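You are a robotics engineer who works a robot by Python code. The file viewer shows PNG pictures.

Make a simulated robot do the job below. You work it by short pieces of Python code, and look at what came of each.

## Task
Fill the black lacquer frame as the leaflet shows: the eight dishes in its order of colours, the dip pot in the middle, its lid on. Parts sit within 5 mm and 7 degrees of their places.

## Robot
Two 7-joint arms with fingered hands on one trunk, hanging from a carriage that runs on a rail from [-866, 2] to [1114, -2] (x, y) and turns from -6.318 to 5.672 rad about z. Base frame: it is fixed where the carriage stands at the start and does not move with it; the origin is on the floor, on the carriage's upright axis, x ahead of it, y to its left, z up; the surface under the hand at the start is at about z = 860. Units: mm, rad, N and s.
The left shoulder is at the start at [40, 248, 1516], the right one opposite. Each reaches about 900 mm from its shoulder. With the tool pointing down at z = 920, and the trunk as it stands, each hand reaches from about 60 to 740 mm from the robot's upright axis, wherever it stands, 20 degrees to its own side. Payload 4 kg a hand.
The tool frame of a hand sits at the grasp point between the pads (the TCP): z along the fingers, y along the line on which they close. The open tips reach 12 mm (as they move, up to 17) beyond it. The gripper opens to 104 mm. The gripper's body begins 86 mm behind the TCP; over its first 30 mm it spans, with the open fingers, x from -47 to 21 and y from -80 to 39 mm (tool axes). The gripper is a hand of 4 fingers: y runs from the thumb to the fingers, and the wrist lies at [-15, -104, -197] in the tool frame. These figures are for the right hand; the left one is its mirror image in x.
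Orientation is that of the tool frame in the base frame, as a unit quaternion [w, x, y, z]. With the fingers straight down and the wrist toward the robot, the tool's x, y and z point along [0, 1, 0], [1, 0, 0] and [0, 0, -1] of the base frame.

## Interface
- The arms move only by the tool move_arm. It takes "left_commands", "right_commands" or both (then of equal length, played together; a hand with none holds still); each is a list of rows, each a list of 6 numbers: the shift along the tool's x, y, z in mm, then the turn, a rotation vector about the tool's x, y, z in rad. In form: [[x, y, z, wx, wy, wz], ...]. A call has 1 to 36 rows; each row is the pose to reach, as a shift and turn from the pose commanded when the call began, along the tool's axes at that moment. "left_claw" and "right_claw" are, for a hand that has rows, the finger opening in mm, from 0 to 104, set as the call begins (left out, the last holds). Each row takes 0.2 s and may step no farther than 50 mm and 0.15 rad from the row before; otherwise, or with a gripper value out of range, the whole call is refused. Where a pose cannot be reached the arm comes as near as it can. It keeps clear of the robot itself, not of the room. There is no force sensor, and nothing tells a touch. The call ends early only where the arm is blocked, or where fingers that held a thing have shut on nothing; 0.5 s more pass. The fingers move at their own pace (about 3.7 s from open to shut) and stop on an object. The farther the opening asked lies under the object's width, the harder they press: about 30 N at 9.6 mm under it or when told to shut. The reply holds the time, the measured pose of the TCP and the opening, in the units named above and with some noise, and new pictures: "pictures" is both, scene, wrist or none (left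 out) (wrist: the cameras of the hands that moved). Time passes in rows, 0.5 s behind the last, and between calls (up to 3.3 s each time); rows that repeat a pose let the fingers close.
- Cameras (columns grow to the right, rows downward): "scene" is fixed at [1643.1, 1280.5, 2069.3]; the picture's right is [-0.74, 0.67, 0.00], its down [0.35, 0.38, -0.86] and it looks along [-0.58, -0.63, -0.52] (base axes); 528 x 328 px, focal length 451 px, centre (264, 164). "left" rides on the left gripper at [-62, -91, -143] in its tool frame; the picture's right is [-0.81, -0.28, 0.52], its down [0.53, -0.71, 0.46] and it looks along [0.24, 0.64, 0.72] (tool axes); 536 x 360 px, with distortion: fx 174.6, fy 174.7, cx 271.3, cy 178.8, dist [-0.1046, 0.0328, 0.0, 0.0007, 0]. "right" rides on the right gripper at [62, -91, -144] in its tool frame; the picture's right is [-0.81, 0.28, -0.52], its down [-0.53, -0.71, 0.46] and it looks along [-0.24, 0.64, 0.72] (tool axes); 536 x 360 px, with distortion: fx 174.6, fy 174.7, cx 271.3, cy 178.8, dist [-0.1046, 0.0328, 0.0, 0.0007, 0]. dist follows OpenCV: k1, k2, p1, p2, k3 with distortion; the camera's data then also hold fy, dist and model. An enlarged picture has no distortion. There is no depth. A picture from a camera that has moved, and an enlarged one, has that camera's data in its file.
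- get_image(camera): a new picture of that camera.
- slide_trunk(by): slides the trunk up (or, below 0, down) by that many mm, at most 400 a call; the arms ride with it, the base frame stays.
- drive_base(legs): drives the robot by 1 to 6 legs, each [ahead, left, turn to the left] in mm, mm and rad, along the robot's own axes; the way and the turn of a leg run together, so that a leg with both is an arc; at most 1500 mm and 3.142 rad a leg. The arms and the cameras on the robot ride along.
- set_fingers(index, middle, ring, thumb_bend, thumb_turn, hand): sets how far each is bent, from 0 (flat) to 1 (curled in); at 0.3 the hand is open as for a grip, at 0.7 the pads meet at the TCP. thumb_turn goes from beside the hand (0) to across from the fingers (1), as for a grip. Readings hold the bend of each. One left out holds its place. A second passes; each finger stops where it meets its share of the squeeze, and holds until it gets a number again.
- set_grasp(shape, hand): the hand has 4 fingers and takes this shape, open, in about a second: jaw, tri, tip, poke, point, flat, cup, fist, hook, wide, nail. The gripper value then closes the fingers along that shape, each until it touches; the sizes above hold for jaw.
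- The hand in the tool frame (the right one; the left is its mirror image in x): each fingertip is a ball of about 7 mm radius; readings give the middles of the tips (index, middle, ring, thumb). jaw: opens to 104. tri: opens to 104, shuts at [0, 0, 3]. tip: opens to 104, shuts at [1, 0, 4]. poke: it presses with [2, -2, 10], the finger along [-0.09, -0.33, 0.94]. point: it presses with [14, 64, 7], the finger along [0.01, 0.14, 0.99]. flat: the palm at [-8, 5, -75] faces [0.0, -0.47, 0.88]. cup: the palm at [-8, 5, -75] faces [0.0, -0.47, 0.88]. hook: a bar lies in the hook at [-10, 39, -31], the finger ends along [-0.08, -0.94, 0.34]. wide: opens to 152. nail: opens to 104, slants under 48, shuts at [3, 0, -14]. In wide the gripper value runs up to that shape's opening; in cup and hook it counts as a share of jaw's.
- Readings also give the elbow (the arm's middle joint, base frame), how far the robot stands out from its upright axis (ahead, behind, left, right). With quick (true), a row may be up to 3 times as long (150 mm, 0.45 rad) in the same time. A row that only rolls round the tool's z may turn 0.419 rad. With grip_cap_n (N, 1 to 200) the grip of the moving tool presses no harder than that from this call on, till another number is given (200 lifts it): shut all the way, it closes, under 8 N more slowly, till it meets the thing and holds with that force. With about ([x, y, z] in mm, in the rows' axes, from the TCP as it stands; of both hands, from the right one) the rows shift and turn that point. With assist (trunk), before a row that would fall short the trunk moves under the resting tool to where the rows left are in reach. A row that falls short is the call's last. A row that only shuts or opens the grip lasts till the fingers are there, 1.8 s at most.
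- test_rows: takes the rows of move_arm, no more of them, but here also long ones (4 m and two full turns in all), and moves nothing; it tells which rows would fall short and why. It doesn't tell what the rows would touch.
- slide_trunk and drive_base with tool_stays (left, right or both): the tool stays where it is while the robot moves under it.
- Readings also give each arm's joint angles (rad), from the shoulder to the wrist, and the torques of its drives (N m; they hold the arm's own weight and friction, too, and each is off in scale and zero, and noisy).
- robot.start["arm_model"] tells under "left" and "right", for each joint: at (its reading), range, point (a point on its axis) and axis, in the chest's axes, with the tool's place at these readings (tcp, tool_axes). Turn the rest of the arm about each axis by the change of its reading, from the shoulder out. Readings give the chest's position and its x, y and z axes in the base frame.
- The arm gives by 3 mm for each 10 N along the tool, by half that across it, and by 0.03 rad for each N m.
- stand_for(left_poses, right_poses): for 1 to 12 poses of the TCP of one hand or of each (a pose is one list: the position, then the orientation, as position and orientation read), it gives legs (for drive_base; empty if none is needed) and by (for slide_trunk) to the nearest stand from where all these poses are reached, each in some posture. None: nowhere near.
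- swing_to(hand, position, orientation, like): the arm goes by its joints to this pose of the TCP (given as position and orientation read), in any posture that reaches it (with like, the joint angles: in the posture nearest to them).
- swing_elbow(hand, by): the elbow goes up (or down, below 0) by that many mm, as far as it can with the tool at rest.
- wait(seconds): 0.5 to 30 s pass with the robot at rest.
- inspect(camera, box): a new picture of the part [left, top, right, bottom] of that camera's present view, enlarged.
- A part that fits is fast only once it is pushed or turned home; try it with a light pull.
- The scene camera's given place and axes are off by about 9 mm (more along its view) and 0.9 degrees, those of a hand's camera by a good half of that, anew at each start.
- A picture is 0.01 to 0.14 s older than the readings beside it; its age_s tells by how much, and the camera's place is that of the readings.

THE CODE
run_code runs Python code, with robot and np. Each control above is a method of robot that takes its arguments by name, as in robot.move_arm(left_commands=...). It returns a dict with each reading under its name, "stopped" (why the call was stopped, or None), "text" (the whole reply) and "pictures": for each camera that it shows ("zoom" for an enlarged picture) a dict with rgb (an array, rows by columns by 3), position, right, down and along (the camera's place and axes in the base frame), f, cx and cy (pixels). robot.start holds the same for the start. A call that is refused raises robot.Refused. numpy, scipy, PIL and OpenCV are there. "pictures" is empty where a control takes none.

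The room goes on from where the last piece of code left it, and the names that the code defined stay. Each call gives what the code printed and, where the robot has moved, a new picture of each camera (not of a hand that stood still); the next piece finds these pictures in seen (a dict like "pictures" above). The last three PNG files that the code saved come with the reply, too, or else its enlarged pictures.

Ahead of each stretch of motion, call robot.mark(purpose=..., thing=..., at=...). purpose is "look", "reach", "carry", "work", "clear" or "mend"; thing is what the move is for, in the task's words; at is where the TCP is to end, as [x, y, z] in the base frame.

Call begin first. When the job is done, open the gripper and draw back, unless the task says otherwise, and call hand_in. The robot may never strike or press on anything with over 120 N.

Request:
begin()

```text
The code runs in /workdir/runs/start0.
clock: 0.0
left_position: [576.8, 95.7, 1130.2]
left_orientation: [0.0, 0.707, 0.707, 0.0]
left_finger_gap: 103.6
left_shape: jaw
left_bend: [0.3, 0.3, 0.3, 0.3, 0.97]
left_fingertips: [[-6.2, 58.6, 2.8], [11.0, 59.2, 3.9], [28.1, 60.2, 0.0], [0.2, -58.3, 1.6]]
left_joint angles: [0.531, 0.365, -0.759, 1.705, 0.182, -1.37, 0.773]
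left_joint torques: [16.07, 0.17, 5.37, 5.72, -0.5, 0.62, 0.16]
left_elbow: [216.4, 342.2, 1256.7]
right_position: [411.7, -307.5, 1079.2]
right_orientation: [0.0, 0.707, 0.707, 0.0]
right_finger_gap: 103.7
right_shape: jaw
right_bend: [0.3, 0.3, 0.3, 0.3, 0.97]
right_fingertips: [[5.7, 57.7, 2.6], [-11.2, 59.7, 4.6], [-28.2, 59.5, 0.3], [0.2, -58.9, 1.8]]
right_joint angles: [-0.363, 0.358, 0.072, 2.187, 0.271, -1.171, 0.162]
right_joint torques: [3.43, 2.64, 3.43, 6.41, -0.16, 0.55, 0.08]
right_elbow: [-39.4, -362.8, 1222.6]
trunk travel left (down, up): [-718.0, 45.0]
robot x, y, heading: [1.1, 1.2, -0.0]
stands out: [653.0, 102.0, 422.0, 430.0]
chest position: [-0.4, -0.1, 1516.4]
chest axes: [[1.0, 0.0, 0.0], [0.0, 1.0, 0.0], [0.0, 0.0, 1.0]]
at 0 s; pictures: scene, right, left
```

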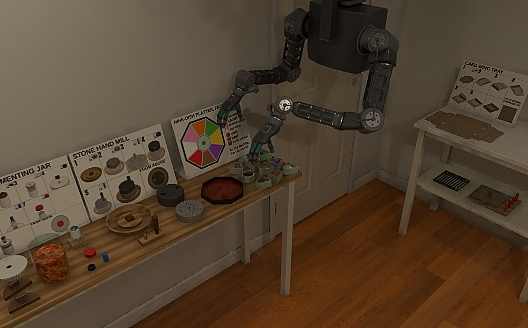

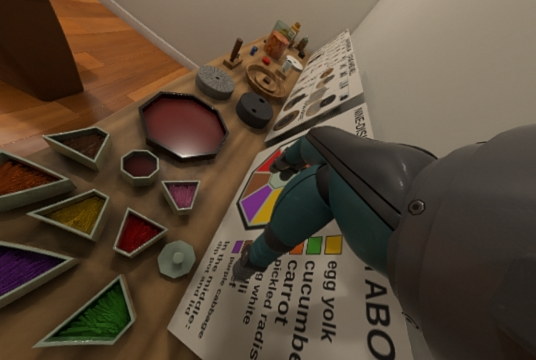

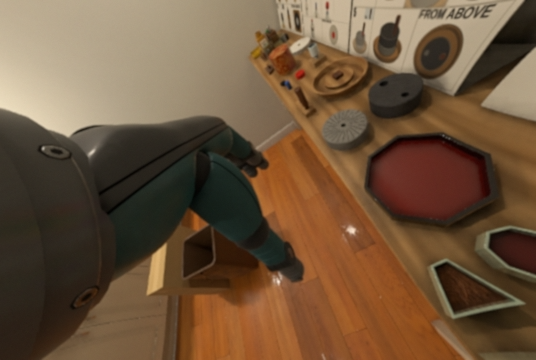

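```python
print(robot.start.keys())
for k,v in robot.start['pictures'].items():
    print(k,{a:(b if a!='rgb' else b.shape) for a,b in v.items()})
print(robot.start['arm_model'])
from PIL import Image
r=robot.inspect(camera='scene',box=[160,95,260,185])
z=r['pictures']['zoom'];print({a:(b if a!='rgb' else b.shape) for a,b in z.items()})
Image.fromarray(z['rgb']).save('a.png')
r=robot.inspect(camera='scene',box=[190,140,310,215])
z2=r['pictures']['zoom']
Image.fromarray(z2['rgb']).save('b.png')
print(r['text'])
```

```text
dict_keys(['stopped', 'text', 'clock', 'left_position', 'left_orientation', 'left_finger_gap', 'left_shape', 'left_bend', 'left_fingertips', 'left_joint angles', 'left_joint torques', 'left_elbow', 'right_position', 'right_orientation', 'right_finger_gap', 'right_shape', 'right_bend', 'right_fingertips', 'right_joint angles', 'right_joint torques', 'right_elbow', 'trunk travel left (down, up)', 'robot x, y, heading', 'stands out', 'chest position', 'chest axes', 'pictures', 'arm_model'])
scene {'position': array([1643.1, 1280.5, 2069.3]), 'right': array([-0.7406,  0.672 ,  0.    ]), 'down': array([ 0.3469,  0.3823, -0.8565]), 'along': array([-0.5755, -0.6343, -0.5162]), 'f': 450.6, 'cx': 264.0, 'cy': 164.0, 'age_s': 0.123, 'rgb': (328, 528, 3)}
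right {'position': array([ 320.7, -243.5, 1220.3]), 'right': array([ 0.275 , -0.8101,  0.5178]), 'down': array([-0.7139, -0.5328, -0.4545]), 'along': array([ 0.644 , -0.2446, -0.7248]), 'f': 174.6, 'cx': 271.3, 'cy': 178.8, 'fy': 174.7, 'dist': array([-0.1046,  0.0328,  0.    ,  0.0007,  0.    ]), 'model': 'radial', 'age_s': 0.124, 'rgb': (360, 536, 3)}
left {'position': array([ 486.4,   34.2, 1273.6]), 'right': array([-0.2753, -0.8097, -0.5182]), 'down': array([-0.7123,  0.5338, -0.4557]), 'along': array([ 0.6456,  0.2438, -0.7238]), 'f': 174.6, 'cx': 271.3, 'cy': 178.8, 'fy': 174.7, 'dist': array([-0.1046,  0.0328,  0.    ,  0.0007,  0.    ]), 'model': 'radial', 'age_s': 0.11, 'rgb': (360, 536, 3)}
{'left': {'at': [0.53006, 0.36442, -0.75852, 1.70606, 0.18239, -1.37026, 0.77388], 'range': [[-1.15192, 2.96706], [-0.40143, 2.56563], [-2.56563, 2.56563], [0.03491, 2.51327], [-2.86234, 2.86234], [-2.00713, 2.00713], [-3.00197, 3.00197]], 'point': [[40.0, 176.5, 0.0], [40.0, 248.3, 0.0], [86.0, 283.0, -78.4], [216.4, 344.1, -256.8], [310.3, 275.3, -251.1], [472.8, 111.6, -188.4], [505.9, 111.6, -232.3]], 'axis': [[0.0, -1.0, 0.0], [0.8628, 0.0, 0.5056], [-0.4724, -0.3564, 0.8061], [-0.4627, -0.6782, -0.571], [-0.6797, 0.6849, -0.2627], [-0.5582, -0.7153, -0.4205], [-0.6017, 0.0001, 0.7987]], 'slides': [False, False, False, False, False, False, False], 'tcp': [577.2, 96.6, -385.6], 'tool_axes': [[0.0, 1.0, -0.0001], [1.0, 0.0, -0.0001], [-0.0001, -0.0001, -1.0]]}, 'right': {'at': [-0.36233, 0.35814, 0.07103, 2.18655, 0.27105, -1.17164, 0.16179], 'range': [[-1.15192, 2.96706], [-0.40143, 2.56563], [-2.56563, 2.56563], [0.03491, 2.51327], [-2.86234, 2.86234], [-2.00713, 2.00713], [-3.00197, 3.00197]], 'point': [[40.0, -176.5, 0.0], [40.0, -248.3, 0.0], [7.7, -282.4, -85.2], [-38.7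, -364.1, -294.3], [77.7, -357.4, -295.6], [307.2, -322.0, -239.1], [340.3, -322.0, -283.1]], 'axis': [[0.0, -1.0, 0.0], [-0.9351, 0.0, 0.3544], [-0.3319, -0.3506, -0.8757], [0.0575, -0.9342, 0.3522], [0.9603, 0.1482, 0.2362], [0.1285, -0.987, 0.0968], [0.6013, -0.0001, -0.799]], 'slides': [False, False, False, False, False, False, False], 'tcp': [411.5, -307.0, -436.4], 'tool_axes': [[0.0003, 1.0, 0.0001], [1.0, -0.0003, -0.0006], [-0.0006, 0.0001, -1.0]]}}
{'position': array([1643.1, 1280.5, 2069.3]), 'right': array([-0.7406,  0.672 ,  0.    ]), 'down': array([ 0.3469,  0.3823, -0.8565]), 'along': array([-0.5755, -0.6343, -0.5162]), 'f': 1642.1, 'cx': 460.8, 'cy': 251.5, 'age_s': 0.123, 'rgb': (328, 528, 3)}
4.37 times; it has an f, cx and cy of its own
at 0 s; pictures: a.png, b.png
```

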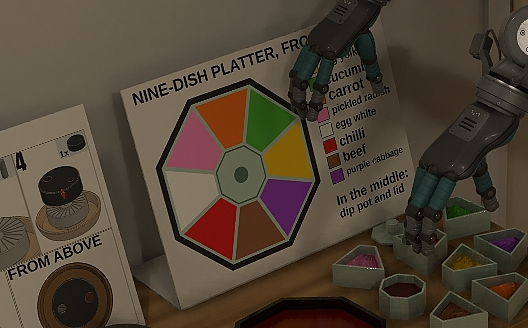

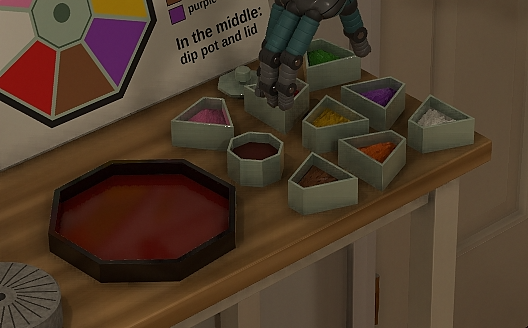

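```python
import cv2, pickle
from scipy.spatial.transform import Rotation as Rot
def save(p,name,scale=2,gain=1.0):
    a=p['rgb'] if isinstance(p,dict) else p
    a=np.clip(255*(a/255.)**(1/gain),0,255).astype(np.uint8)
    a=cv2.resize(a,None,fx=scale,fy=scale,interpolation=cv2.INTER_CUBIC)
    Image.fromarray(a).save(name)
def zoom(cam,box):
    return robot.inspect(camera=cam,box=box)['pictures']['zoom']
def meta(z): return {a:(b if a!='rgb' else b.shape) for a,b in z.items()}
R1=zoom('right',[0,170,240,360]); R2=zoom('right',[30,80,240,220]); L1=zoom('left',[340,120,536,330])
for z,n in((R1,'a'),(R2,'b'),(L1,'c')):
    print(meta(z)); save(z,n+'.png',2,1.3)
```

```text
{'position': array([ 320.7, -243.5, 1220.3]), 'right': array([ 0.275 , -0.8101,  0.5178]), 'down': array([-0.7139, -0.5328, -0.4545]), 'along': array([ 0.644 , -0.2446, -0.7248]), 'f': 302.1, 'cx': 541.9, 'cy': 16.2, 'age_s': 0.124, 'rgb': (357, 536, 3)}
{'position': array([ 320.7, -243.5, 1220.3]), 'right': array([ 0.275 , -0.8101,  0.5178]), 'down': array([-0.7139, -0.5328, -0.4545]), 'along': array([ 0.644 , -0.2446, -0.7248]), 'f': 409.4, 'cx': 609.8, 'cy': 252.0, 'age_s': 0.124, 'rgb': (357, 536, 3)}
{'position': array([ 486.4,   34.2, 1273.6]), 'right': array([-0.2753, -0.8097, -0.5182]), 'down': array([-0.7123,  0.5338, -0.4557]), 'along': array([ 0.6456,  0.2438, -0.7238]), 'f': 274.3, 'cx': 6.0, 'cy': 99.8, 'age_s': 0.11, 'rgb': (357, 536, 3)}
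at 0 s; pictures: a.png, b.png, c.png
```

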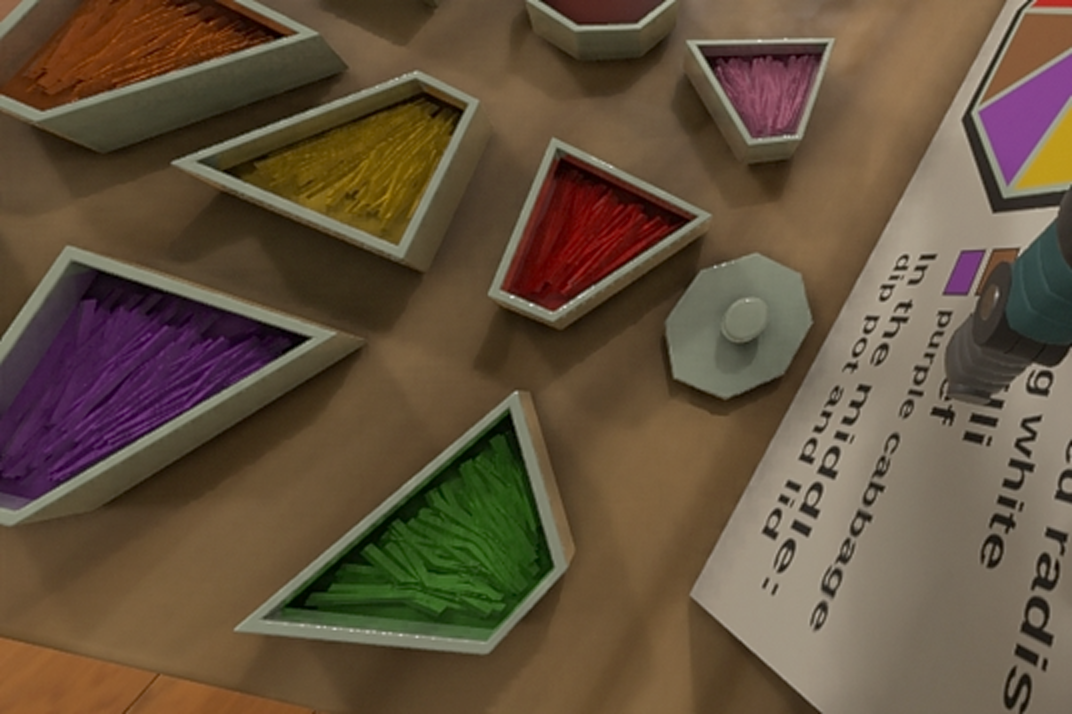

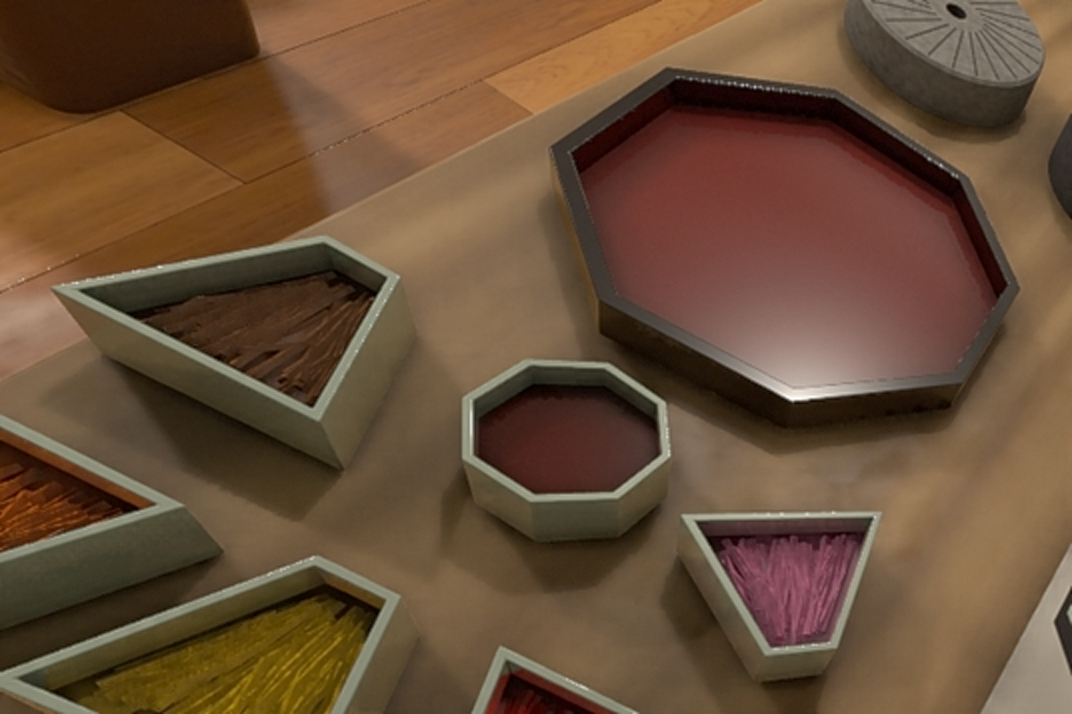

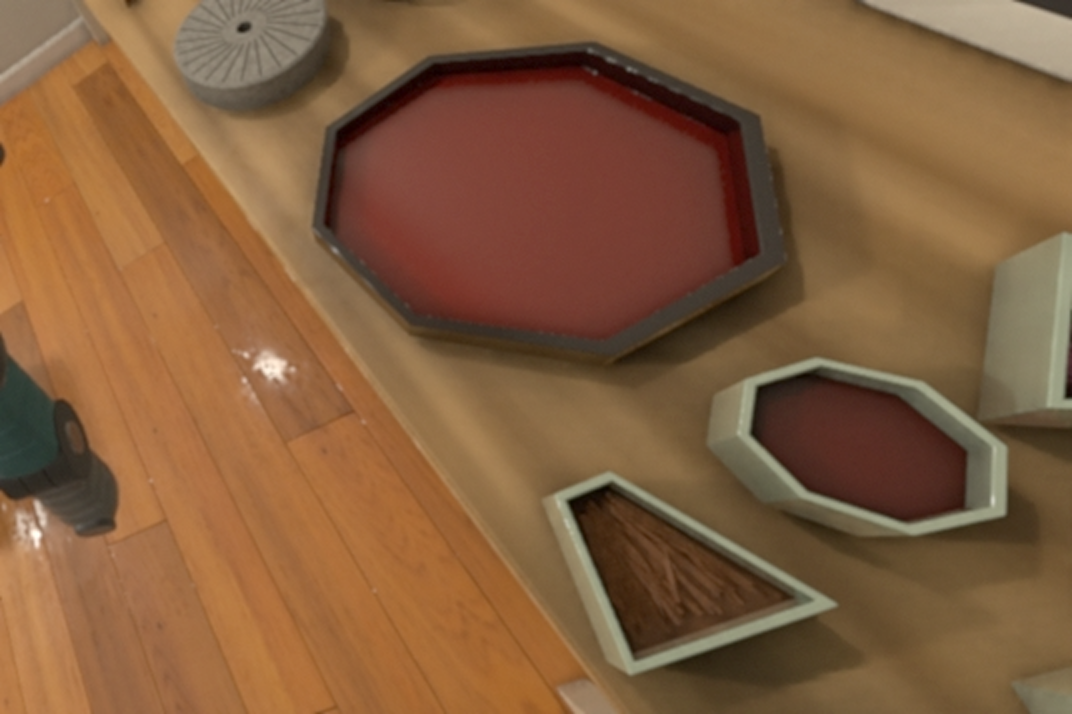

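```python
def ray(p,u,v):
    if 'dist' in p:
        K=np.array([[p['f'],0,p['cx']],[0,p['fy'],p['cy']],[0,0,1]])
        x,y=cv2.undistortPointsIter(np.array([[[u,v]]],float),K,np.array(p['dist']),None,None,(3,100,1e-9))[0,0]
    else: x,y=(u-p['cx'])/p['f'],(v-p['cy'])/p['f']
    d=p['right']*x+p['down']*y+p['along']
    return np.array(p['position'],float),d/np.linalg.norm(d)
def onz(p,u,v,z):
    o,d=ray(p,u,v); return o+d*(z-o[2])/d[2]
def proj(p,P):
    P=np.asarray(P,float); q=P-p['position']
    x=q@p['right'];y=q@p['down'];z=q@p['along']
    x=x/z;y=y/z
    if 'dist' in p:
        k1,k2,p1,p2,k3=p['dist'];r2=x*x+y*y;s=1+k1*r2+k2*r2*r2+k3*r2**3
        x,y=x*s+2*p1*x*y+p2*(r2+2*x*x),y*s+p1*(r2+2*y*y)+2*p2*x*y
    u=x*p['f']+p['cx'];v=y*p.get('fy',p['f'])+p['cy']
    u=np.where(z>0,u,-1e4)
    return np.stack([u,v],-1)
def tri(obs):
    A=np.zeros((3,3));b=np.zeros(3);rs=[]
    for p,u,v in obs:
        o,d=ray(p,u,v);M=np.eye(3)-np.outer(d,d);A+=M;b+=M@o;rs.append((o,M))
    X=np.linalg.solve(A,b)
    return X,[round(float(np.linalg.norm(M@(X-o))),1) for o,M in rs]
def ortho(p,z,x0,x1,y0,y1,s=2):
    # picture: right=+x, up=+y
    xs=np.arange(x0,x1,1/s);ys=np.arange(y1,y0,-1/s)
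    X,Y=np.meshgrid(xs,ys)
    uv=proj(p,np.stack([X,Y,np.full_like(X,z)],-1)).astype(np.float32)
    return cv2.remap(p['rgb'],uv[...,0],uv[...,1],cv2.INTER_CUBIC)
h=lambda u,v:((u+.5)/2-.5,(v+.5)/2-.5)
np.set_printoptions(precision=2,suppress=True,linewidth=160)
prs={'brown1':((52,288),(631,674)),'brown2':((320,421),(837,604)),'brown3':((399,276),(611,473)),'brown4':((326,237),(551,497)),
'fr1':((552,148),(409,324)),'fr2':((668,68),(313,227)),'fr3':((836,90),(326,126)),'fr4':((966,174),(430,56)),'fr5':((1018,287),(594,42)),'fr6':((964,383),(759,115)),'fr7':((792,403),(785,257)),'fr8':((600,303),(612,356))}
for k,(a,b) in prs.items(): print(k,*tri([(R2,*h(*a)),(L1,*h(*b))]))
P0=robot.start['pictures']
save(ortho(P0['right'],895,150,800,-500,-50,1.6),'a.png',1,1.3)
save(ortho(z2,895,150,800,-500,-50,1.6),'b.png',1,1.5)
```

```text
brown1 [423.91  -7.56 916.16] [4.1, 4.1]
brown2 [425.53 -75.83 917.45] [4.8, 4.8]
brown3 [479.73 -51.07 916.76] [5.3, 5.3]
brown4 [479.84 -27.11 913.89] [4.8, 4.8]
fr1 [568.86 -30.28 905.51] [5.8, 5.8]
fr2 [644.18 -24.08 907.02] [6.2, 6.2]
fr3 [702.61 -72.56 907.02] [7.2, 7.2]
fr4 [ 706.1  -147.09  909.37] [7.4, 7.4]
fr5 [ 657.93 -205.05  907.84] [8.0, 8.0]
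fr6 [ 582.75 -213.09  907.5 ] [7.6, 7.6]
fr7 [ 524.58 -165.14  908.04] [8.0, 8.0]
fr8 [518.15 -89.14 905.49] [6.0, 6.0]
at 0 s; pictures: a.png, b.png
```

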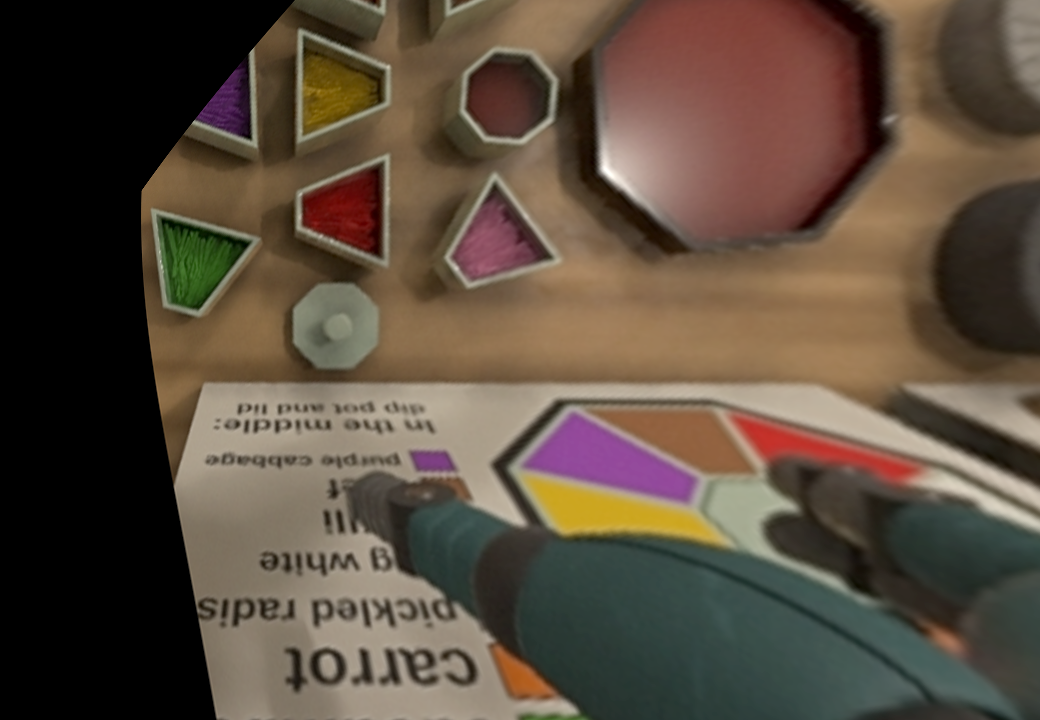

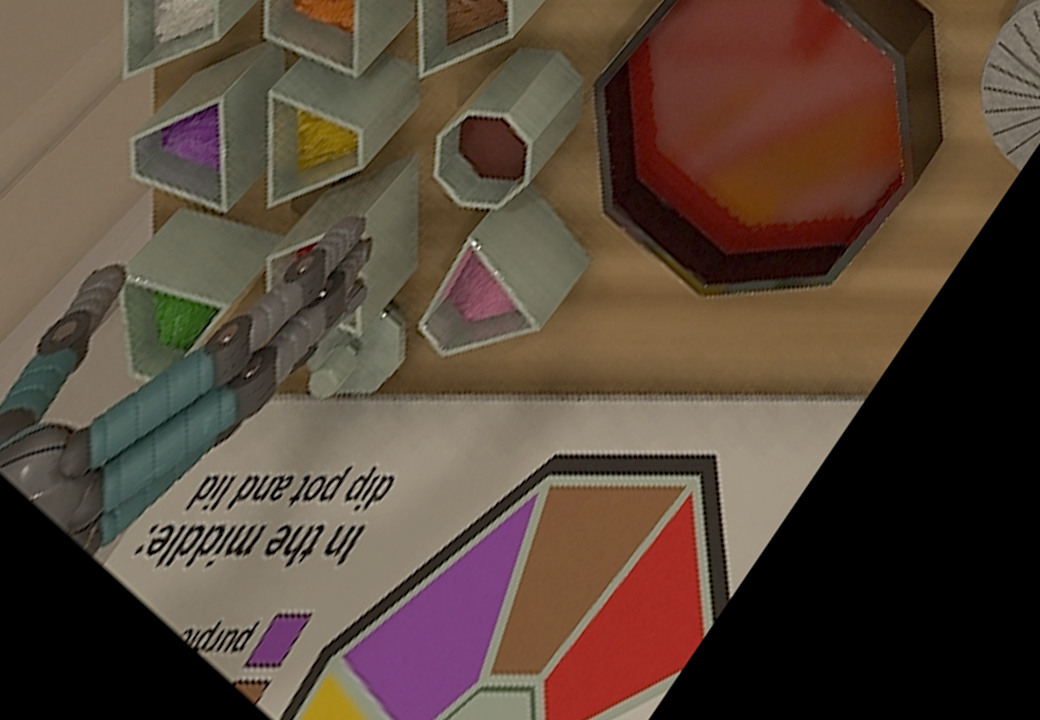

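```python
S1=zoom('scene',[222,145,310,200]); S2=zoom('scene',[190,155,278,210]); S3=zoom('scene',[168,103,256,158])
for z,n in((S1,'a'),(S2,'b'),(S3,'c')):
    print(meta(z)); save(z,n+'.png',3,1.6)
```

```text
{'position': array([1643.1, 1280.5, 2069.3]), 'right': array([-0.74,  0.67,  0.  ]), 'down': array([ 0.35,  0.38, -0.86]), 'along': array([-0.58, -0.63, -0.52]), 'f': 2687.1, 'cx': 252.1, 'cy': 113.3, 'age_s': 0.123, 'rgb': (328, 528, 3)}
{'position': array([1643.1, 1280.5, 2069.3]), 'right': array([-0.74,  0.67,  0.  ]), 'down': array([ 0.35,  0.38, -0.86]), 'along': array([-0.58, -0.63, -0.52]), 'f': 2687.1, 'cx': 442.9, 'cy': 53.7, 'age_s': 0.123, 'rgb': (328, 528, 3)}
{'position': array([1643.1, 1280.5, 2069.3]), 'right': array([-0.74,  0.67,  0.  ]), 'down': array([ 0.35,  0.38, -0.86]), 'along': array([-0.58, -0.63, -0.52]), 'f': 2687.1, 'cx': 574.1, 'cy': 363.8, 'age_s': 0.123, 'rgb': (328, 528, 3)}
at 0 s; pictures: a.png, b.png, c.png
```

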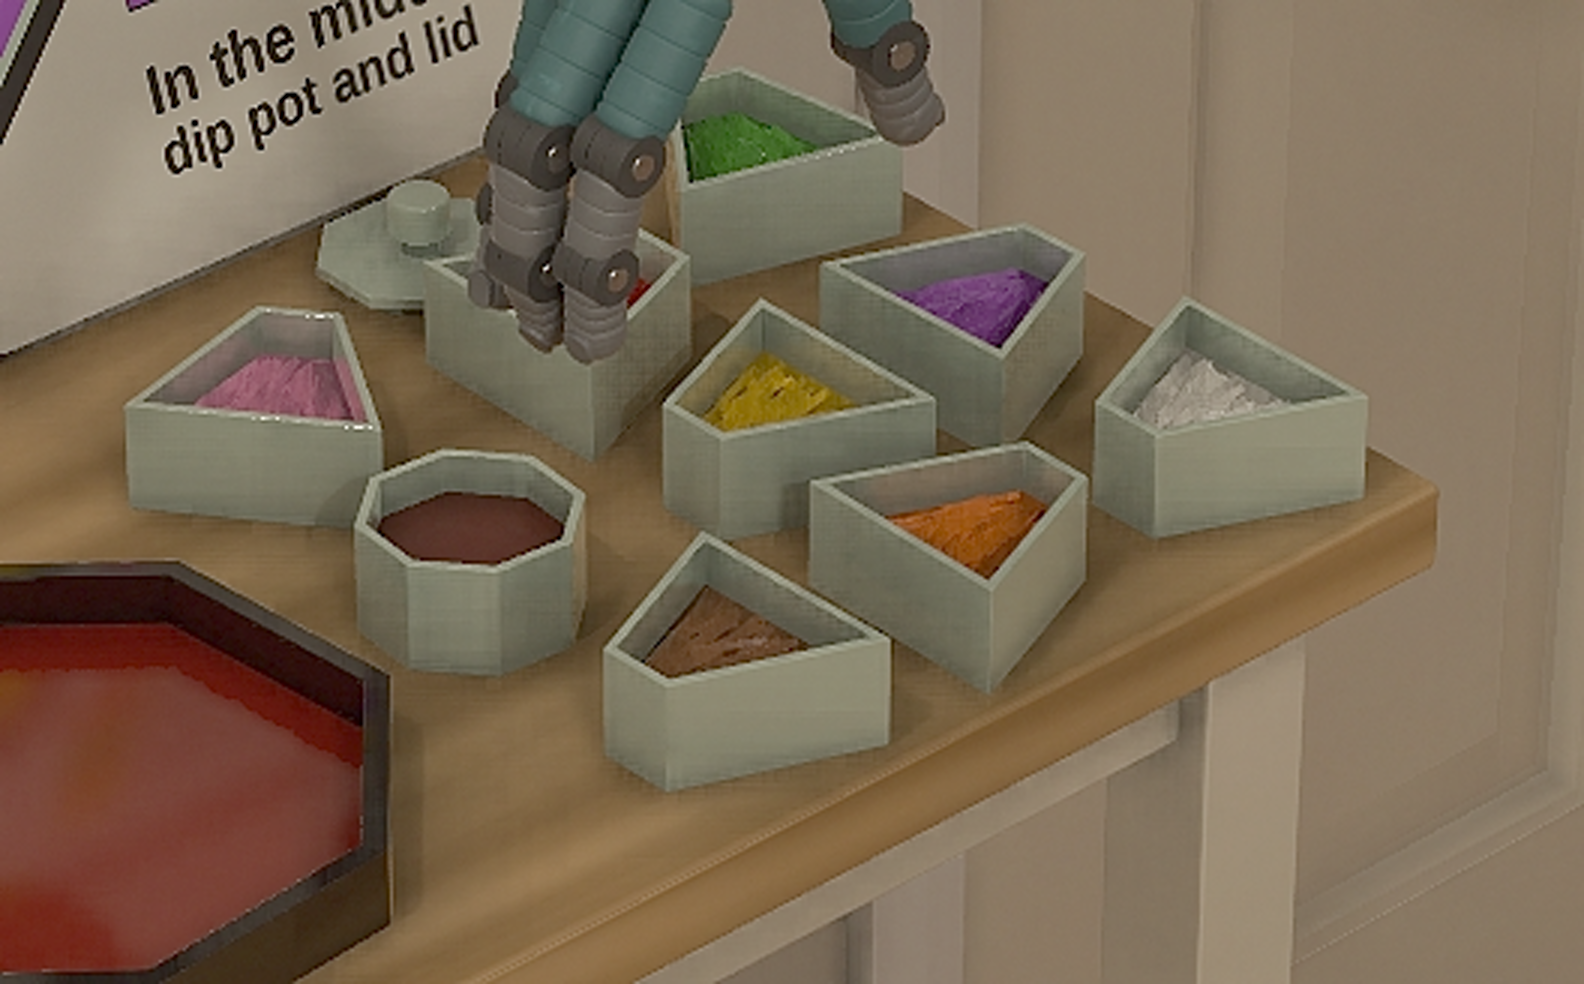

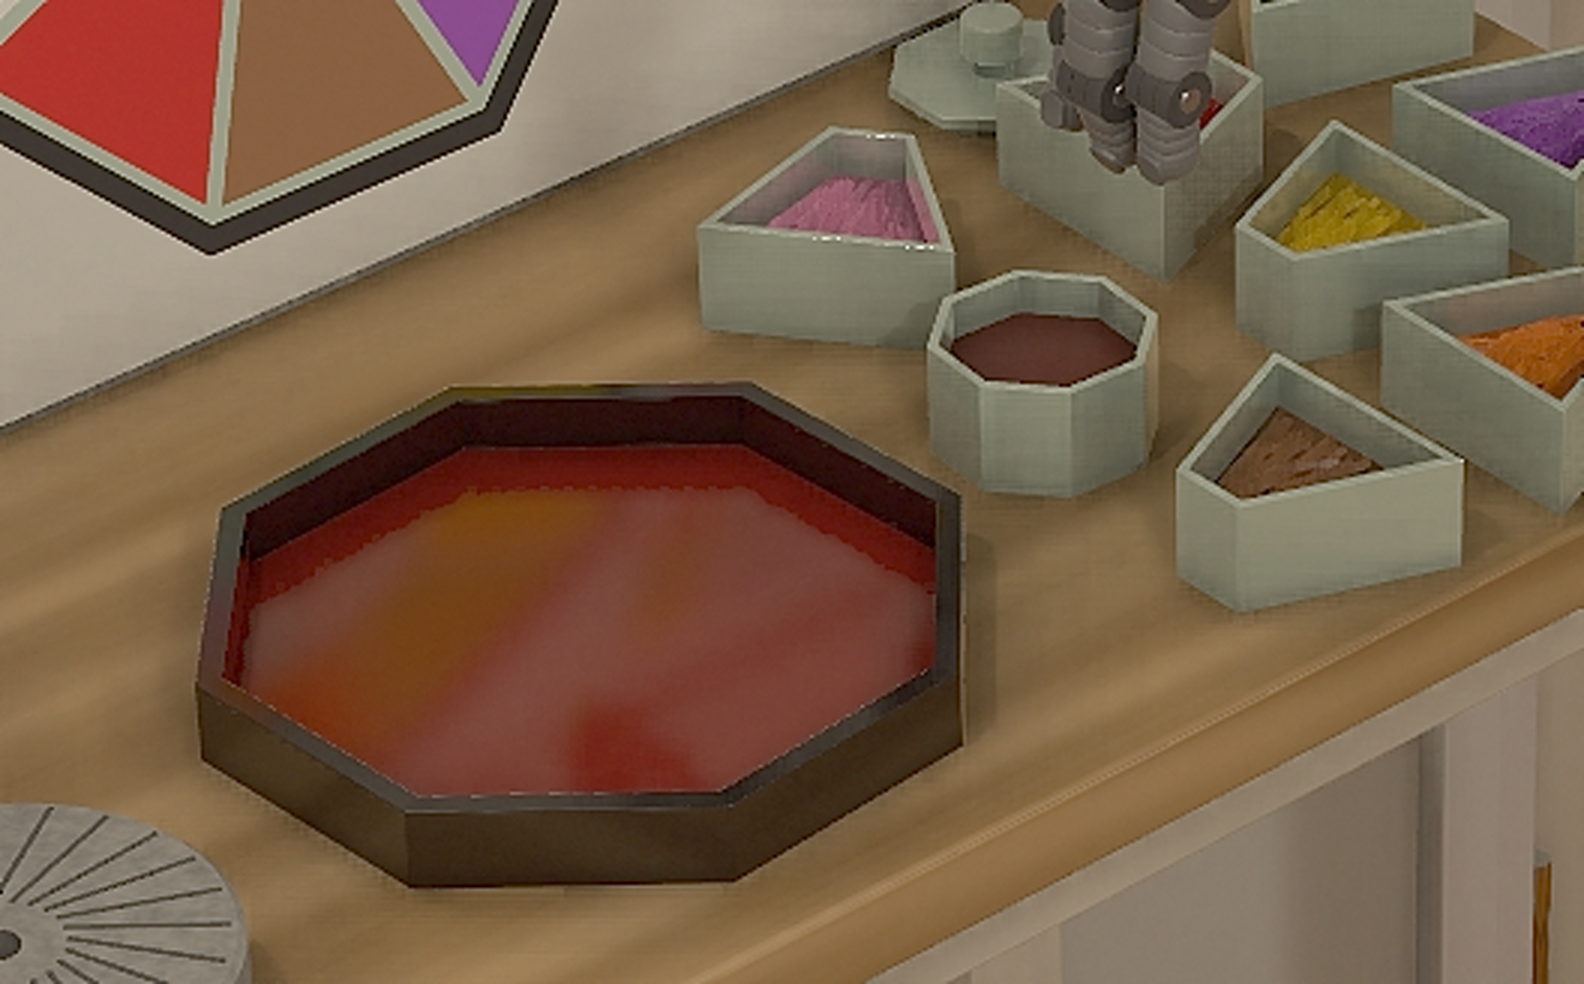

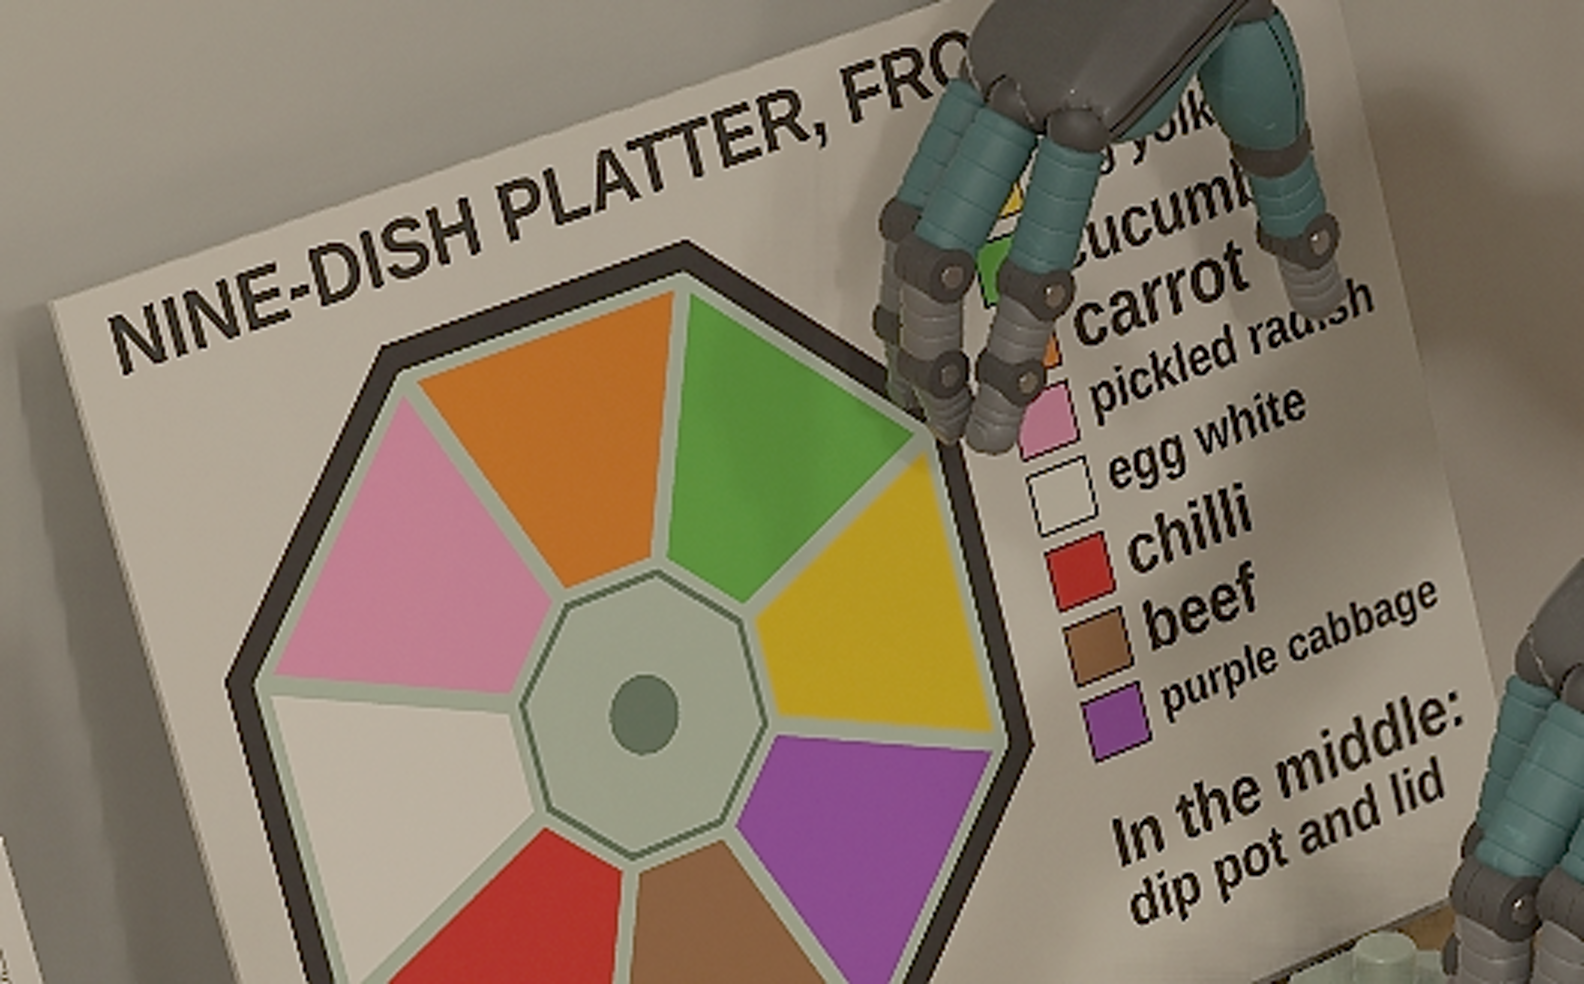

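```python
from scipy.optimize import least_squares
cols=['yellow','green','orange','pink','white','red','brown','purple']
par=dict(zt=875,L=68,S=24,D=55,H=36,t=3,pa=28,pH=36,pt=3,fo=91,fi=85,fH=25,ff=5)
init={'yellow':(365,-115,180),'green':(275,-215,75),'orange':(365,-40,0),'pink':(455,-205,35),'white':(280,-40,180),'red':(365,-190,0),'brown':(452,-40,180),'purple':(280,-115,0),'pot':(460,-115,10),'frame':(612,-118,5)}
for k,(x,y,a) in init.items(): par[k+'.x']=x;par[k+'.y']=y;par[k+'.a']=a
for c in('scene','right','left'):
    for i in range(6): par[f'{c}.{i}']=0.
def corr(p,cam,q,view=None):
    d=np.array([q[f'{cam}.{i}'] for i in range(6)])
    if view is not None and f'{view}.0' in q: d=d+np.array([q[f'{view}.{i}'] for i in range(6)])
    M=np.stack([p['right'],p['down'],p['along']],1)
    U,_,Vt=np.linalg.svd(M);M=U@Vt
    M2=M@Rot.from_rotvec(np.radians(d[3:])).as_matrix()
    o=dict(p);o['position']=p['position']+M@d[:3];o['right'],o['down'],o['along']=M2.T
    return o
def place(q,k,xy,z):
    a=np.radians(q[k+'.a']);c,s=np.cos(a),np.sin(a);xy=np.asarray(xy,float)
    return np.stack([q[k+'.x']+c*xy[...,0]-s*xy[...,1],q[k+'.y']+s*xy[...,0]+c*xy[...,1],np.zeros(xy.shape[:-1])+z],-1)
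def dishpoly(q,ins=0):
    L,S,D=q['L'],q['S'],q['D'];m=(L-S)/2/D;w=ins*np.sqrt(1+m*m)
    l=L/2-m*ins-w;s=S/2+m*ins-w;d=D/2-ins
    return np.array([[d,l],[d,-l],[-d,-s],[-d,s]])
def octp(a):
    an=np.radians(22.5-45*np.arange(8));return a/np.cos(np.pi/8)*np.stack([np.cos(an),np.sin(an)],1)
def corners(q,k,kind):
    zt=q['zt']
    if k in cols: return place(q,k,dishpoly(q),zt+(q['H'] if kind=='t' else 0))
    if k=='pot': return place(q,k,octp(q['pa']),zt+(q['pH'] if kind=='t' else 0))
    if k=='frame': return place(q,k,octp(q['fo'] if kind in 'tb' else q['fi']),zt+dict(t=q['fH'],b=0,i=q['fH'],f=q['ff'])[kind])
ob=[]
def add(p,cam,sc,k,kind,pts):
    for it in (pts.items() if isinstance(pts,dict) else [(None,x) for x in pts]):
        n,(u,v)=it; ob.append([p,cam,k,kind,'ABCE'.index(n) if n else None,np.array([(u+.5)/sc-.5,(v+.5)/sc-.5])])
a=lambda *x:add(S1,'scene',3,*x)
a('yellow','t',dict(A=(762,298),B=(935,396),C=(722,436),E=(664,403)));a('yellow','b',dict(E=(664,503)))
a('white','t',dict(A=(1187,297),B=(1367,396),C=(1157,433),E=(1095,401)));a('white','b',dict(B=(1363,497),C=(1155,538),E=(1093,503)))
a('brown','t',dict(A=(703,531),B=(890,638),C=(667,684),E=(604,647)));a('brown','b',dict(B=(889,742),C=(668,791),E=(605,753)))
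a('purple','t',dict(A=(1002,356),B=(821,262),C=(1025,225),E=(1084,254)));a('purple','b',dict(E=(1082,355)))
a('orange','t',dict(A=(991,587),B=(810,482),C=(1028,442),E=(1087,477)));a('orange','b',dict(A=(989,692),B=(810,585),E=(1085,579)))
a('red','t',dict(B=(425,262),E=(690,256)));a('red','b',dict(A=(594,459),B=(427,361)))
a('pink','t',dict(A=(381,428),B=(125,406),C=(257,308),E=(342,313)));a('pink','b',dict(B=(129,508)))
a('green','t',dict(B=(680,188),E=(740,68)));a('green','b',dict(A=(901,235)))
a=lambda *x:add(R1,'right',2,*x)
a('yellow','t',dict(A=(401,259),B=(171,163),C=(417,71),E=(479,101)))
a('red','t',dict(A=(554,138),B=(712,216),C=(556,326),E=(488,294)))
a('pink','t',dict(A=(686,41),B=(834,39),C=(800,141),E=(750,144)))
a('green','t',dict(A=(234,630),B=(519,391),C=(567,568),E=(488,654)))
a('purple','t',dict(A=(68,246),B=(338,332),C=(10,526)));a('purple','b',dict(B=(366,342)))
a('orange','t',dict(B=(319,33),C=(35,123)));a('orange','b',dict(B=(347,67),C=(102,153)))
add(R2,'right',2,'brown','t',dict(B=(52,288),A=(320,421),E=(399,276),C=(326,237)));add(R2,'right',2,'brown','b',dict(A=(342,470)))
add(L1,'left',2,'brown','t',dict(B=(631,674),A=(837,604),E=(611,473),C=(551,497)))
def prior(q):
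    r=[]
    for c,sp,sa in(('scene',9,.9),('right',4,.5),('left',4,.5)):
        r+=[q[f'{c}.{i}']/(sp if i<3 else sa) for i in range(6)]
    return r
def solve(par,res,free=None,loss='soft_l1'):
    free=free or list(par)
    def f(x):
        q=dict(par);q.update(zip(free,x));return res(q)
    s=least_squares(f,[par[k] for k in free],loss=loss,diff_step=None,x_scale='jac')
    q=dict(par);q.update(zip(free,map(float,s.x)))
    try: sd=dict(zip(free,np.sqrt(np.diag(np.linalg.pinv(s.jac.T@s.jac)))))
    except Exception: sd={}
    return q,s,sd
par0=dict(par)
def res1(q):
    r=[];cc={}
    for p,cam,k,kind,i,uv in ob:
        if id(p) not in cc: cc[id(p)]=corr(p,cam,q)
        d=proj(cc[id(p)],corners(q,k,kind))-uv
        r+=list(d[i if i is not None else np.argmin((d**2).sum(1))]/0.6)
    return np.array(r+prior(q)+[(q[k]-par0[k])/200 for k in par0])
par,s,sd=solve(par,res1)
a=lambda *x:add(S1,'scene',3,*x)
a('pot','t',[(408,563),(499,567),(572,540),(585,493),(533,455),(445,450),(373,477),(355,525)]);a('pot','b',[(410,669),(499,675),(573,646),(357,630)])
a=lambda *x:add(S2,'scene',3,*x)
a('frame','t',[(407,812),(735,806),(962,670),(961,495),(752,382),(451,387),(222,508),(197,685)]);a('frame','b',[(410,886),(736,880),(963,744),(202,758)])
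a('frame','i',[(415,797),(722,792),(935,667),(937,502),(742,396),(461,401),(246,514),(222,678)]);a('frame','f',[(464,447),(742,444)])
add(R2,'right',2,'pot','t',[(463,397),(524,360),(609,363),(666,402),(671,459),(618,499),(533,501),(464,458)])
add(R2,'right',2,'frame','t',[prs[f'fr{i}'][0] for i in range(1,9)]);add(L1,'left',2,'frame','t',[prs[f'fr{i}'][1] for i in range(1,9)])
par,s,sd=solve(par,res1)
print(np.sqrt(np.mean(s.fun**2)))
for k in par: print(k,round(par[k],2),'+-',round(sd[k],2),end=' | ')
```

```text
4.089875554046651
zt 867.46 +- 4.66 | L 71.42 +- 0.41 | S 23.94 +- 0.22 | D 57.74 +- 0.33 | H 33.08 +- 0.26 | t 3.0 +- 200.0 | pa 28.09 +- 0.43 | pH 33.13 +- 0.89 | pt 3.0 +- 200.0 | fo 96.76 +- 0.5 | fi 90.45 +- 0.5 | fH 22.83 +- 0.29 | ff 7.67 +- 0.56 | yellow.x 365.5 +- 3.74 | yellow.y -119.94 +- 4.89 | yellow.a 179.77 +- 0.35 | green.x 271.61 +- 3.99 | green.y -233.8 +- 5.24 | green.a 74.46 +- 0.36 | orange.x 362.69 +- 3.68 | orange.y -39.34 +- 4.8 | orange.a -0.58 +- 0.39 | pink.x 459.89 +- 3.85 | pink.y -219.48 +- 4.91 | pink.a 38.09 +- 0.46 | white.x 276.29 +- 3.79 | white.y -41.23 +- 4.97 | white.a 179.54 +- 0.5 | red.x 365.02 +- 3.84 | red.y -198.3 +- 5.01 | red.a -0.01 +- 0.45 | brown.x 457.72 +- 3.63 | brown.y -39.96 +- 4.66 | brown.a 181.59 +- 0.32 | purple.x 281.12 +- 3.83 | purple.y -123.7 +- 5.04 | purple.a 1.88 +- 0.32 | pot.x 464.11 +- 3.75 | pot.y -119.31 +- 4.76 | pot.a 19.83 +- 0.68 | frame.x 627.04 +- 3.79 | frame.y -122.86 +- 4.6 | frame.a 4.88 +- 0.26 | scene.0 -1.39 +- 7.58 | scene.1 4.58 +- 5.26 | scene.2 3.31 +- 9.65 | scene.3 -0.16 +- 0.07 | scene.4 0.07 +- 0.22 | scene.5 -0.15 +- 0.15 | right.0 14.29 +- 5.76 | right.1 1.07 +- 3.57 | right.2 -2.38 +- 3.87 | right.3 -0.18 +- 0.17 | right.4 0.51 +- 0.2 | right.5 -0.63 +- 0.23 | left.0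 -2.32 +- 3.5 | left.1 2.54 +- 4.45 | left.2 4.05 +- 4.24 | left.3 0.02 +- 0.26 | left.4 -0.27 +- 0.33 | left.5 0.11 +- 0.32 |
at 0 s; pictures: none, as the robot has not moved
```

```python
r=s.fun[:2*len(ob)].reshape(-1,2)*.6
for o,e in zip(ob,r):
    if np.linalg.norm(e)>1.2: print(o[1:5],e)
for i in range(3):
    g=robot.get_image(camera='right'); print(meta(g['pictures']['right']),g.get('right_position'))
print(g['text'])
```

```text
['right', 'red', 't', 2] [-1.08 -1.64]
['right', 'pink', 't', 2] [ 0.9  -1.13]
['right', 'purple', 't', 1] [-1.23  0.99]
['left', 'brown', 't', 2] [ 1.96 -0.79]
['scene', 'pot', 't', None] [ 1.05 -3.88]
['scene', 'pot', 't', None] [-3.99  2.25]
['scene', 'pot', 't', None] [-0.23  6.68]
['scene', 'pot', 't', None] [ 1.52 -6.18]
['scene', 'pot', 't', None] [-6.1 -0.7]
['scene', 'pot', 't', None] [-4.32  5.35]
['scene', 'pot', 't', None] [5.28 9.85]
['scene', 'pot', 't', None] [11.28 -6.15]
['scene', 'pot', 'b', None] [ 1.18 -4.65]
['scene', 'pot', 'b', None] [-3.39  0.91]
['scene', 'pot', 'b', None] [-0.18  5.95]
['scene', 'pot', 'b', None] [11.46 -6.76]
['scene', 'frame', 't', None] [-1.29 -0.16]
['scene', 'frame', 'i', None] [ 1.34 -0.15]
['right', 'pot', 't', None] [ -2.68 -10.96]
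['right', 'pot', 't', None] [ 5.64 -2.08]
['right', 'pot', 't', None] [0.5  7.05]
['right', 'pot', 't', None] [-10.49  11.48]
['right', 'pot', 't', None] [-12.99 -17.02]
['right', 'pot', 't', None] [  2.29 -11.56]
['right', 'pot', 't', None] [8.11 0.53]
['right', 'pot', 't', None] [ 0.08 12.7 ]
['right', 'frame', 't', None] [-1.24 -0.06]
['right', 'frame', 't', None] [0.94 1.68]
['right', 'frame', 't', None] [0.98 0.94]
['right', 'frame', 't', None] [-0.4  -1.44]
['left', 'frame', 't', None] [-0.14  2.03]
{'position': array([ 320.7, -243.5, 1220.3]), 'right': array([ 0.28, -0.81,  0.52]), 'down': array([-0.71, -0.53, -0.45]), 'along': array([ 0.64, -0.24, -0.72]), 'f': 174.6, 'cx': 271.3, 'cy': 178.8, 'fy': 174.7, 'dist': array([-0.1 ,  0.03,  0.  ,  0.  ,  0.  ]), 'model': 'radial', 'age_s': 0.124, 'rgb': (360, 536, 3)} None
{'position': array([ 320.7, -243.5, 1220.3]), 'right': array([ 0.28, -0.81,  0.52]), 'down': array([-0.71, -0.53, -0.45]), 'along': array([ 0.64, -0.24, -0.72]), 'f': 174.6, 'cx': 271.3, 'cy': 178.8, 'fy': 174.7, 'dist': array([-0.1 ,  0.03,  0.  ,  0.  ,  0.  ]), 'model': 'radial', 'age_s': 0.124, 'rgb': (360, 536, 3)} None
{'position': array([ 320.7, -243.5, 1220.3]), 'right': array([ 0.28, -0.81,  0.52]), 'down': array([-0.71, -0.53, -0.45]), 'along': array([ 0.64, -0.24, -0.72]), 'f': 174.6, 'cx': 271.3, 'cy': 178.8, 'fy': 174.7, 'dist': array([-0.1 ,  0.03,  0.  ,  0.  ,  0.  ]), 'model': 'radial', 'age_s': 0.124, 'rgb': (360, 536, 3)} None
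taken
at 0 s; pictures: none, as the robot has not moved
```

```python
par['pot.a']=0.
par,s,sd=solve(par,res1)
print(np.sqrt(np.mean(s.fun**2)))
def show(par,sd=None,keys=None):
    print(' | '.join(f"{k} {par[k]:.2f}"+(f"±{sd[k]:.2f}" if sd and k in sd else '') for k in (keys or par)))
show(par,sd)
def tile_for(cam,p,P,margin=6,minw=90):
    W,Hh=p['rgb'].shape[1],p['rgb'].shape[0]
    uv=proj(p,P); lo=uv.min(0)-margin;hi=uv.max(0)+margin
    lo=np.maximum(lo,0);hi=np.minimum(hi,[W,Hh])
    if (hi-lo).min()<12: return None
    return zoom(cam,[int(lo[0]),int(lo[1]),int(hi[0]),int(hi[1])])
tiles=[]
for cam in('right','left'):
    pc=corr(P0[cam],cam,par)
    for k in cols+['pot','frame']:
        P=np.vstack([corners(par,k,'t'),corners(par,k,'b')])
        try: t=tile_for(cam,pc,P)
        except robot.Refused as e: print(k,e);t=None
        if t is not None: tiles.append((t,cam,cam+'0',k)); print(cam,k,t['f'],t['rgb'].shape)
def draw(p,q,ks,sc=2,gain=1.3):
    a=np.clip(255*(p['rgb']/255.)**(1/gain),0,255).astype(np.uint8)
    a=cv2.resize(a,None,fx=sc,fy=sc,interpolation=cv2.INTER_CUBIC)
    for k in ks:
        for kind in ('tbif' if k=='frame' else 'tb'):
            uv=(proj(p,corners(q,k,kind))+.5)*sc-.5
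            if np.abs(uv).max()<8000: cv2.polylines(a,[np.round(uv*16).astype(np.int32)],True,(0,255,255) if kind in 'ti' else (255,255,0),1,cv2.LINE_AA,4)
    return a
def sheet(ims,nc):
    h_,w_=max(i.shape[0] for i in ims),max(i.shape[1] for i in ims);nr=-(-len(ims)//nc)
    o=np.zeros((nr*h_,nc*w_,3),np.uint8)
    for n,i in enumerate(ims): o[n//nc*h_:n//nc*h_+i.shape[0],n%nc*w_:n%nc*w_+i.shape[1]]=i
    return o
Image.fromarray(sheet([draw(corr(t,c,par),par,[k],1) for t,c,v,k in tiles if c=='right'],3)).save('a.png')
Image.fromarray(sheet([draw(corr(t,c,par),par,[k],1) for t,c,v,k in tiles if c=='left'],3)).save('b.png')
LidR=zoom('right',[135,230,225,290]); save(LidR,'c.png',2,1.4)
```

```text
0.75868849894909
zt 866.99±4.68 | L 71.39±0.40 | S 23.94±0.22 | D 57.73±0.32 | H 33.15±0.25 | t 3.00±200.00 | pa 29.26±0.19 | pH 33.33±0.31 | pt 3.00±200.00 | fo 96.77±0.50 | fi 90.45±0.49 | fH 22.88±0.28 | ff 7.69±0.56 | yellow.x 365.49±3.77 | yellow.y -119.89±4.87 | yellow.a 179.78±0.36 | green.x 271.59±4.02 | green.y -233.71±5.22 | green.a 74.45±0.36 | orange.x 362.64±3.71 | orange.y -39.37±4.79 | orange.a -0.53±0.39 | pink.x 459.95±3.88 | pink.y -219.39±4.89 | pink.a 38.09±0.46 | white.x 276.17±3.82 | white.y -41.29±4.96 | white.a 179.56±0.50 | red.x 365.04±3.88 | red.y -198.22±4.99 | red.a 0.02±0.44 | brown.x 457.65±3.66 | brown.y -39.98±4.64 | brown.a 181.61±0.32 | purple.x 281.13±3.86 | purple.y -123.66±5.03 | purple.a 1.88±0.33 | pot.x 469.00±3.74 | pot.y -126.07±4.72 | pot.a -4.78±0.36 | frame.x 627.06±3.83 | frame.y -122.83±4.58 | frame.a 4.89±0.27 | scene.0 -1.57±7.64 | scene.1 4.24±5.26 | scene.2 3.12±9.55 | scene.3 -0.18±0.07 | scene.4 0.08±0.22 | scene.5 -0.17±0.15 | right.0 13.50±5.79 | right.1 0.90±3.51 | right.2 -2.49±3.91 | right.3 -0.19±0.17 | right.4 0.61±0.20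 | right.5 -0.70±0.24 | left.0 -2.05±3.42 | left.1 2.70±4.52 | left.2 4.18±4.29 | left.3 0.00±0.26 | left.4 -0.30±0.33 | left.5 0.10±0.31
right yellow 879.1 (357, 536, 3)
right green 662.6 (357, 536, 3)
right orange 773.1 (357, 536, 3)
right pink 1263.3 (357, 536, 3)
right red 893.0 (357, 536, 3)
right brown 985.0 (357, 536, 3)
right purple 509.0 (357, 536, 3)
right pot 1183.9 (357, 536, 3)
right frame 680.8 (357, 536, 3)
left orange 1755.7 (357, 536, 3)
left brown 767.3 (357, 536, 3)
left pot 797.9 (357, 536, 3)
left frame 540.9 (357, 536, 3)
at 0 s; pictures: a.png, b.png, c.png
```

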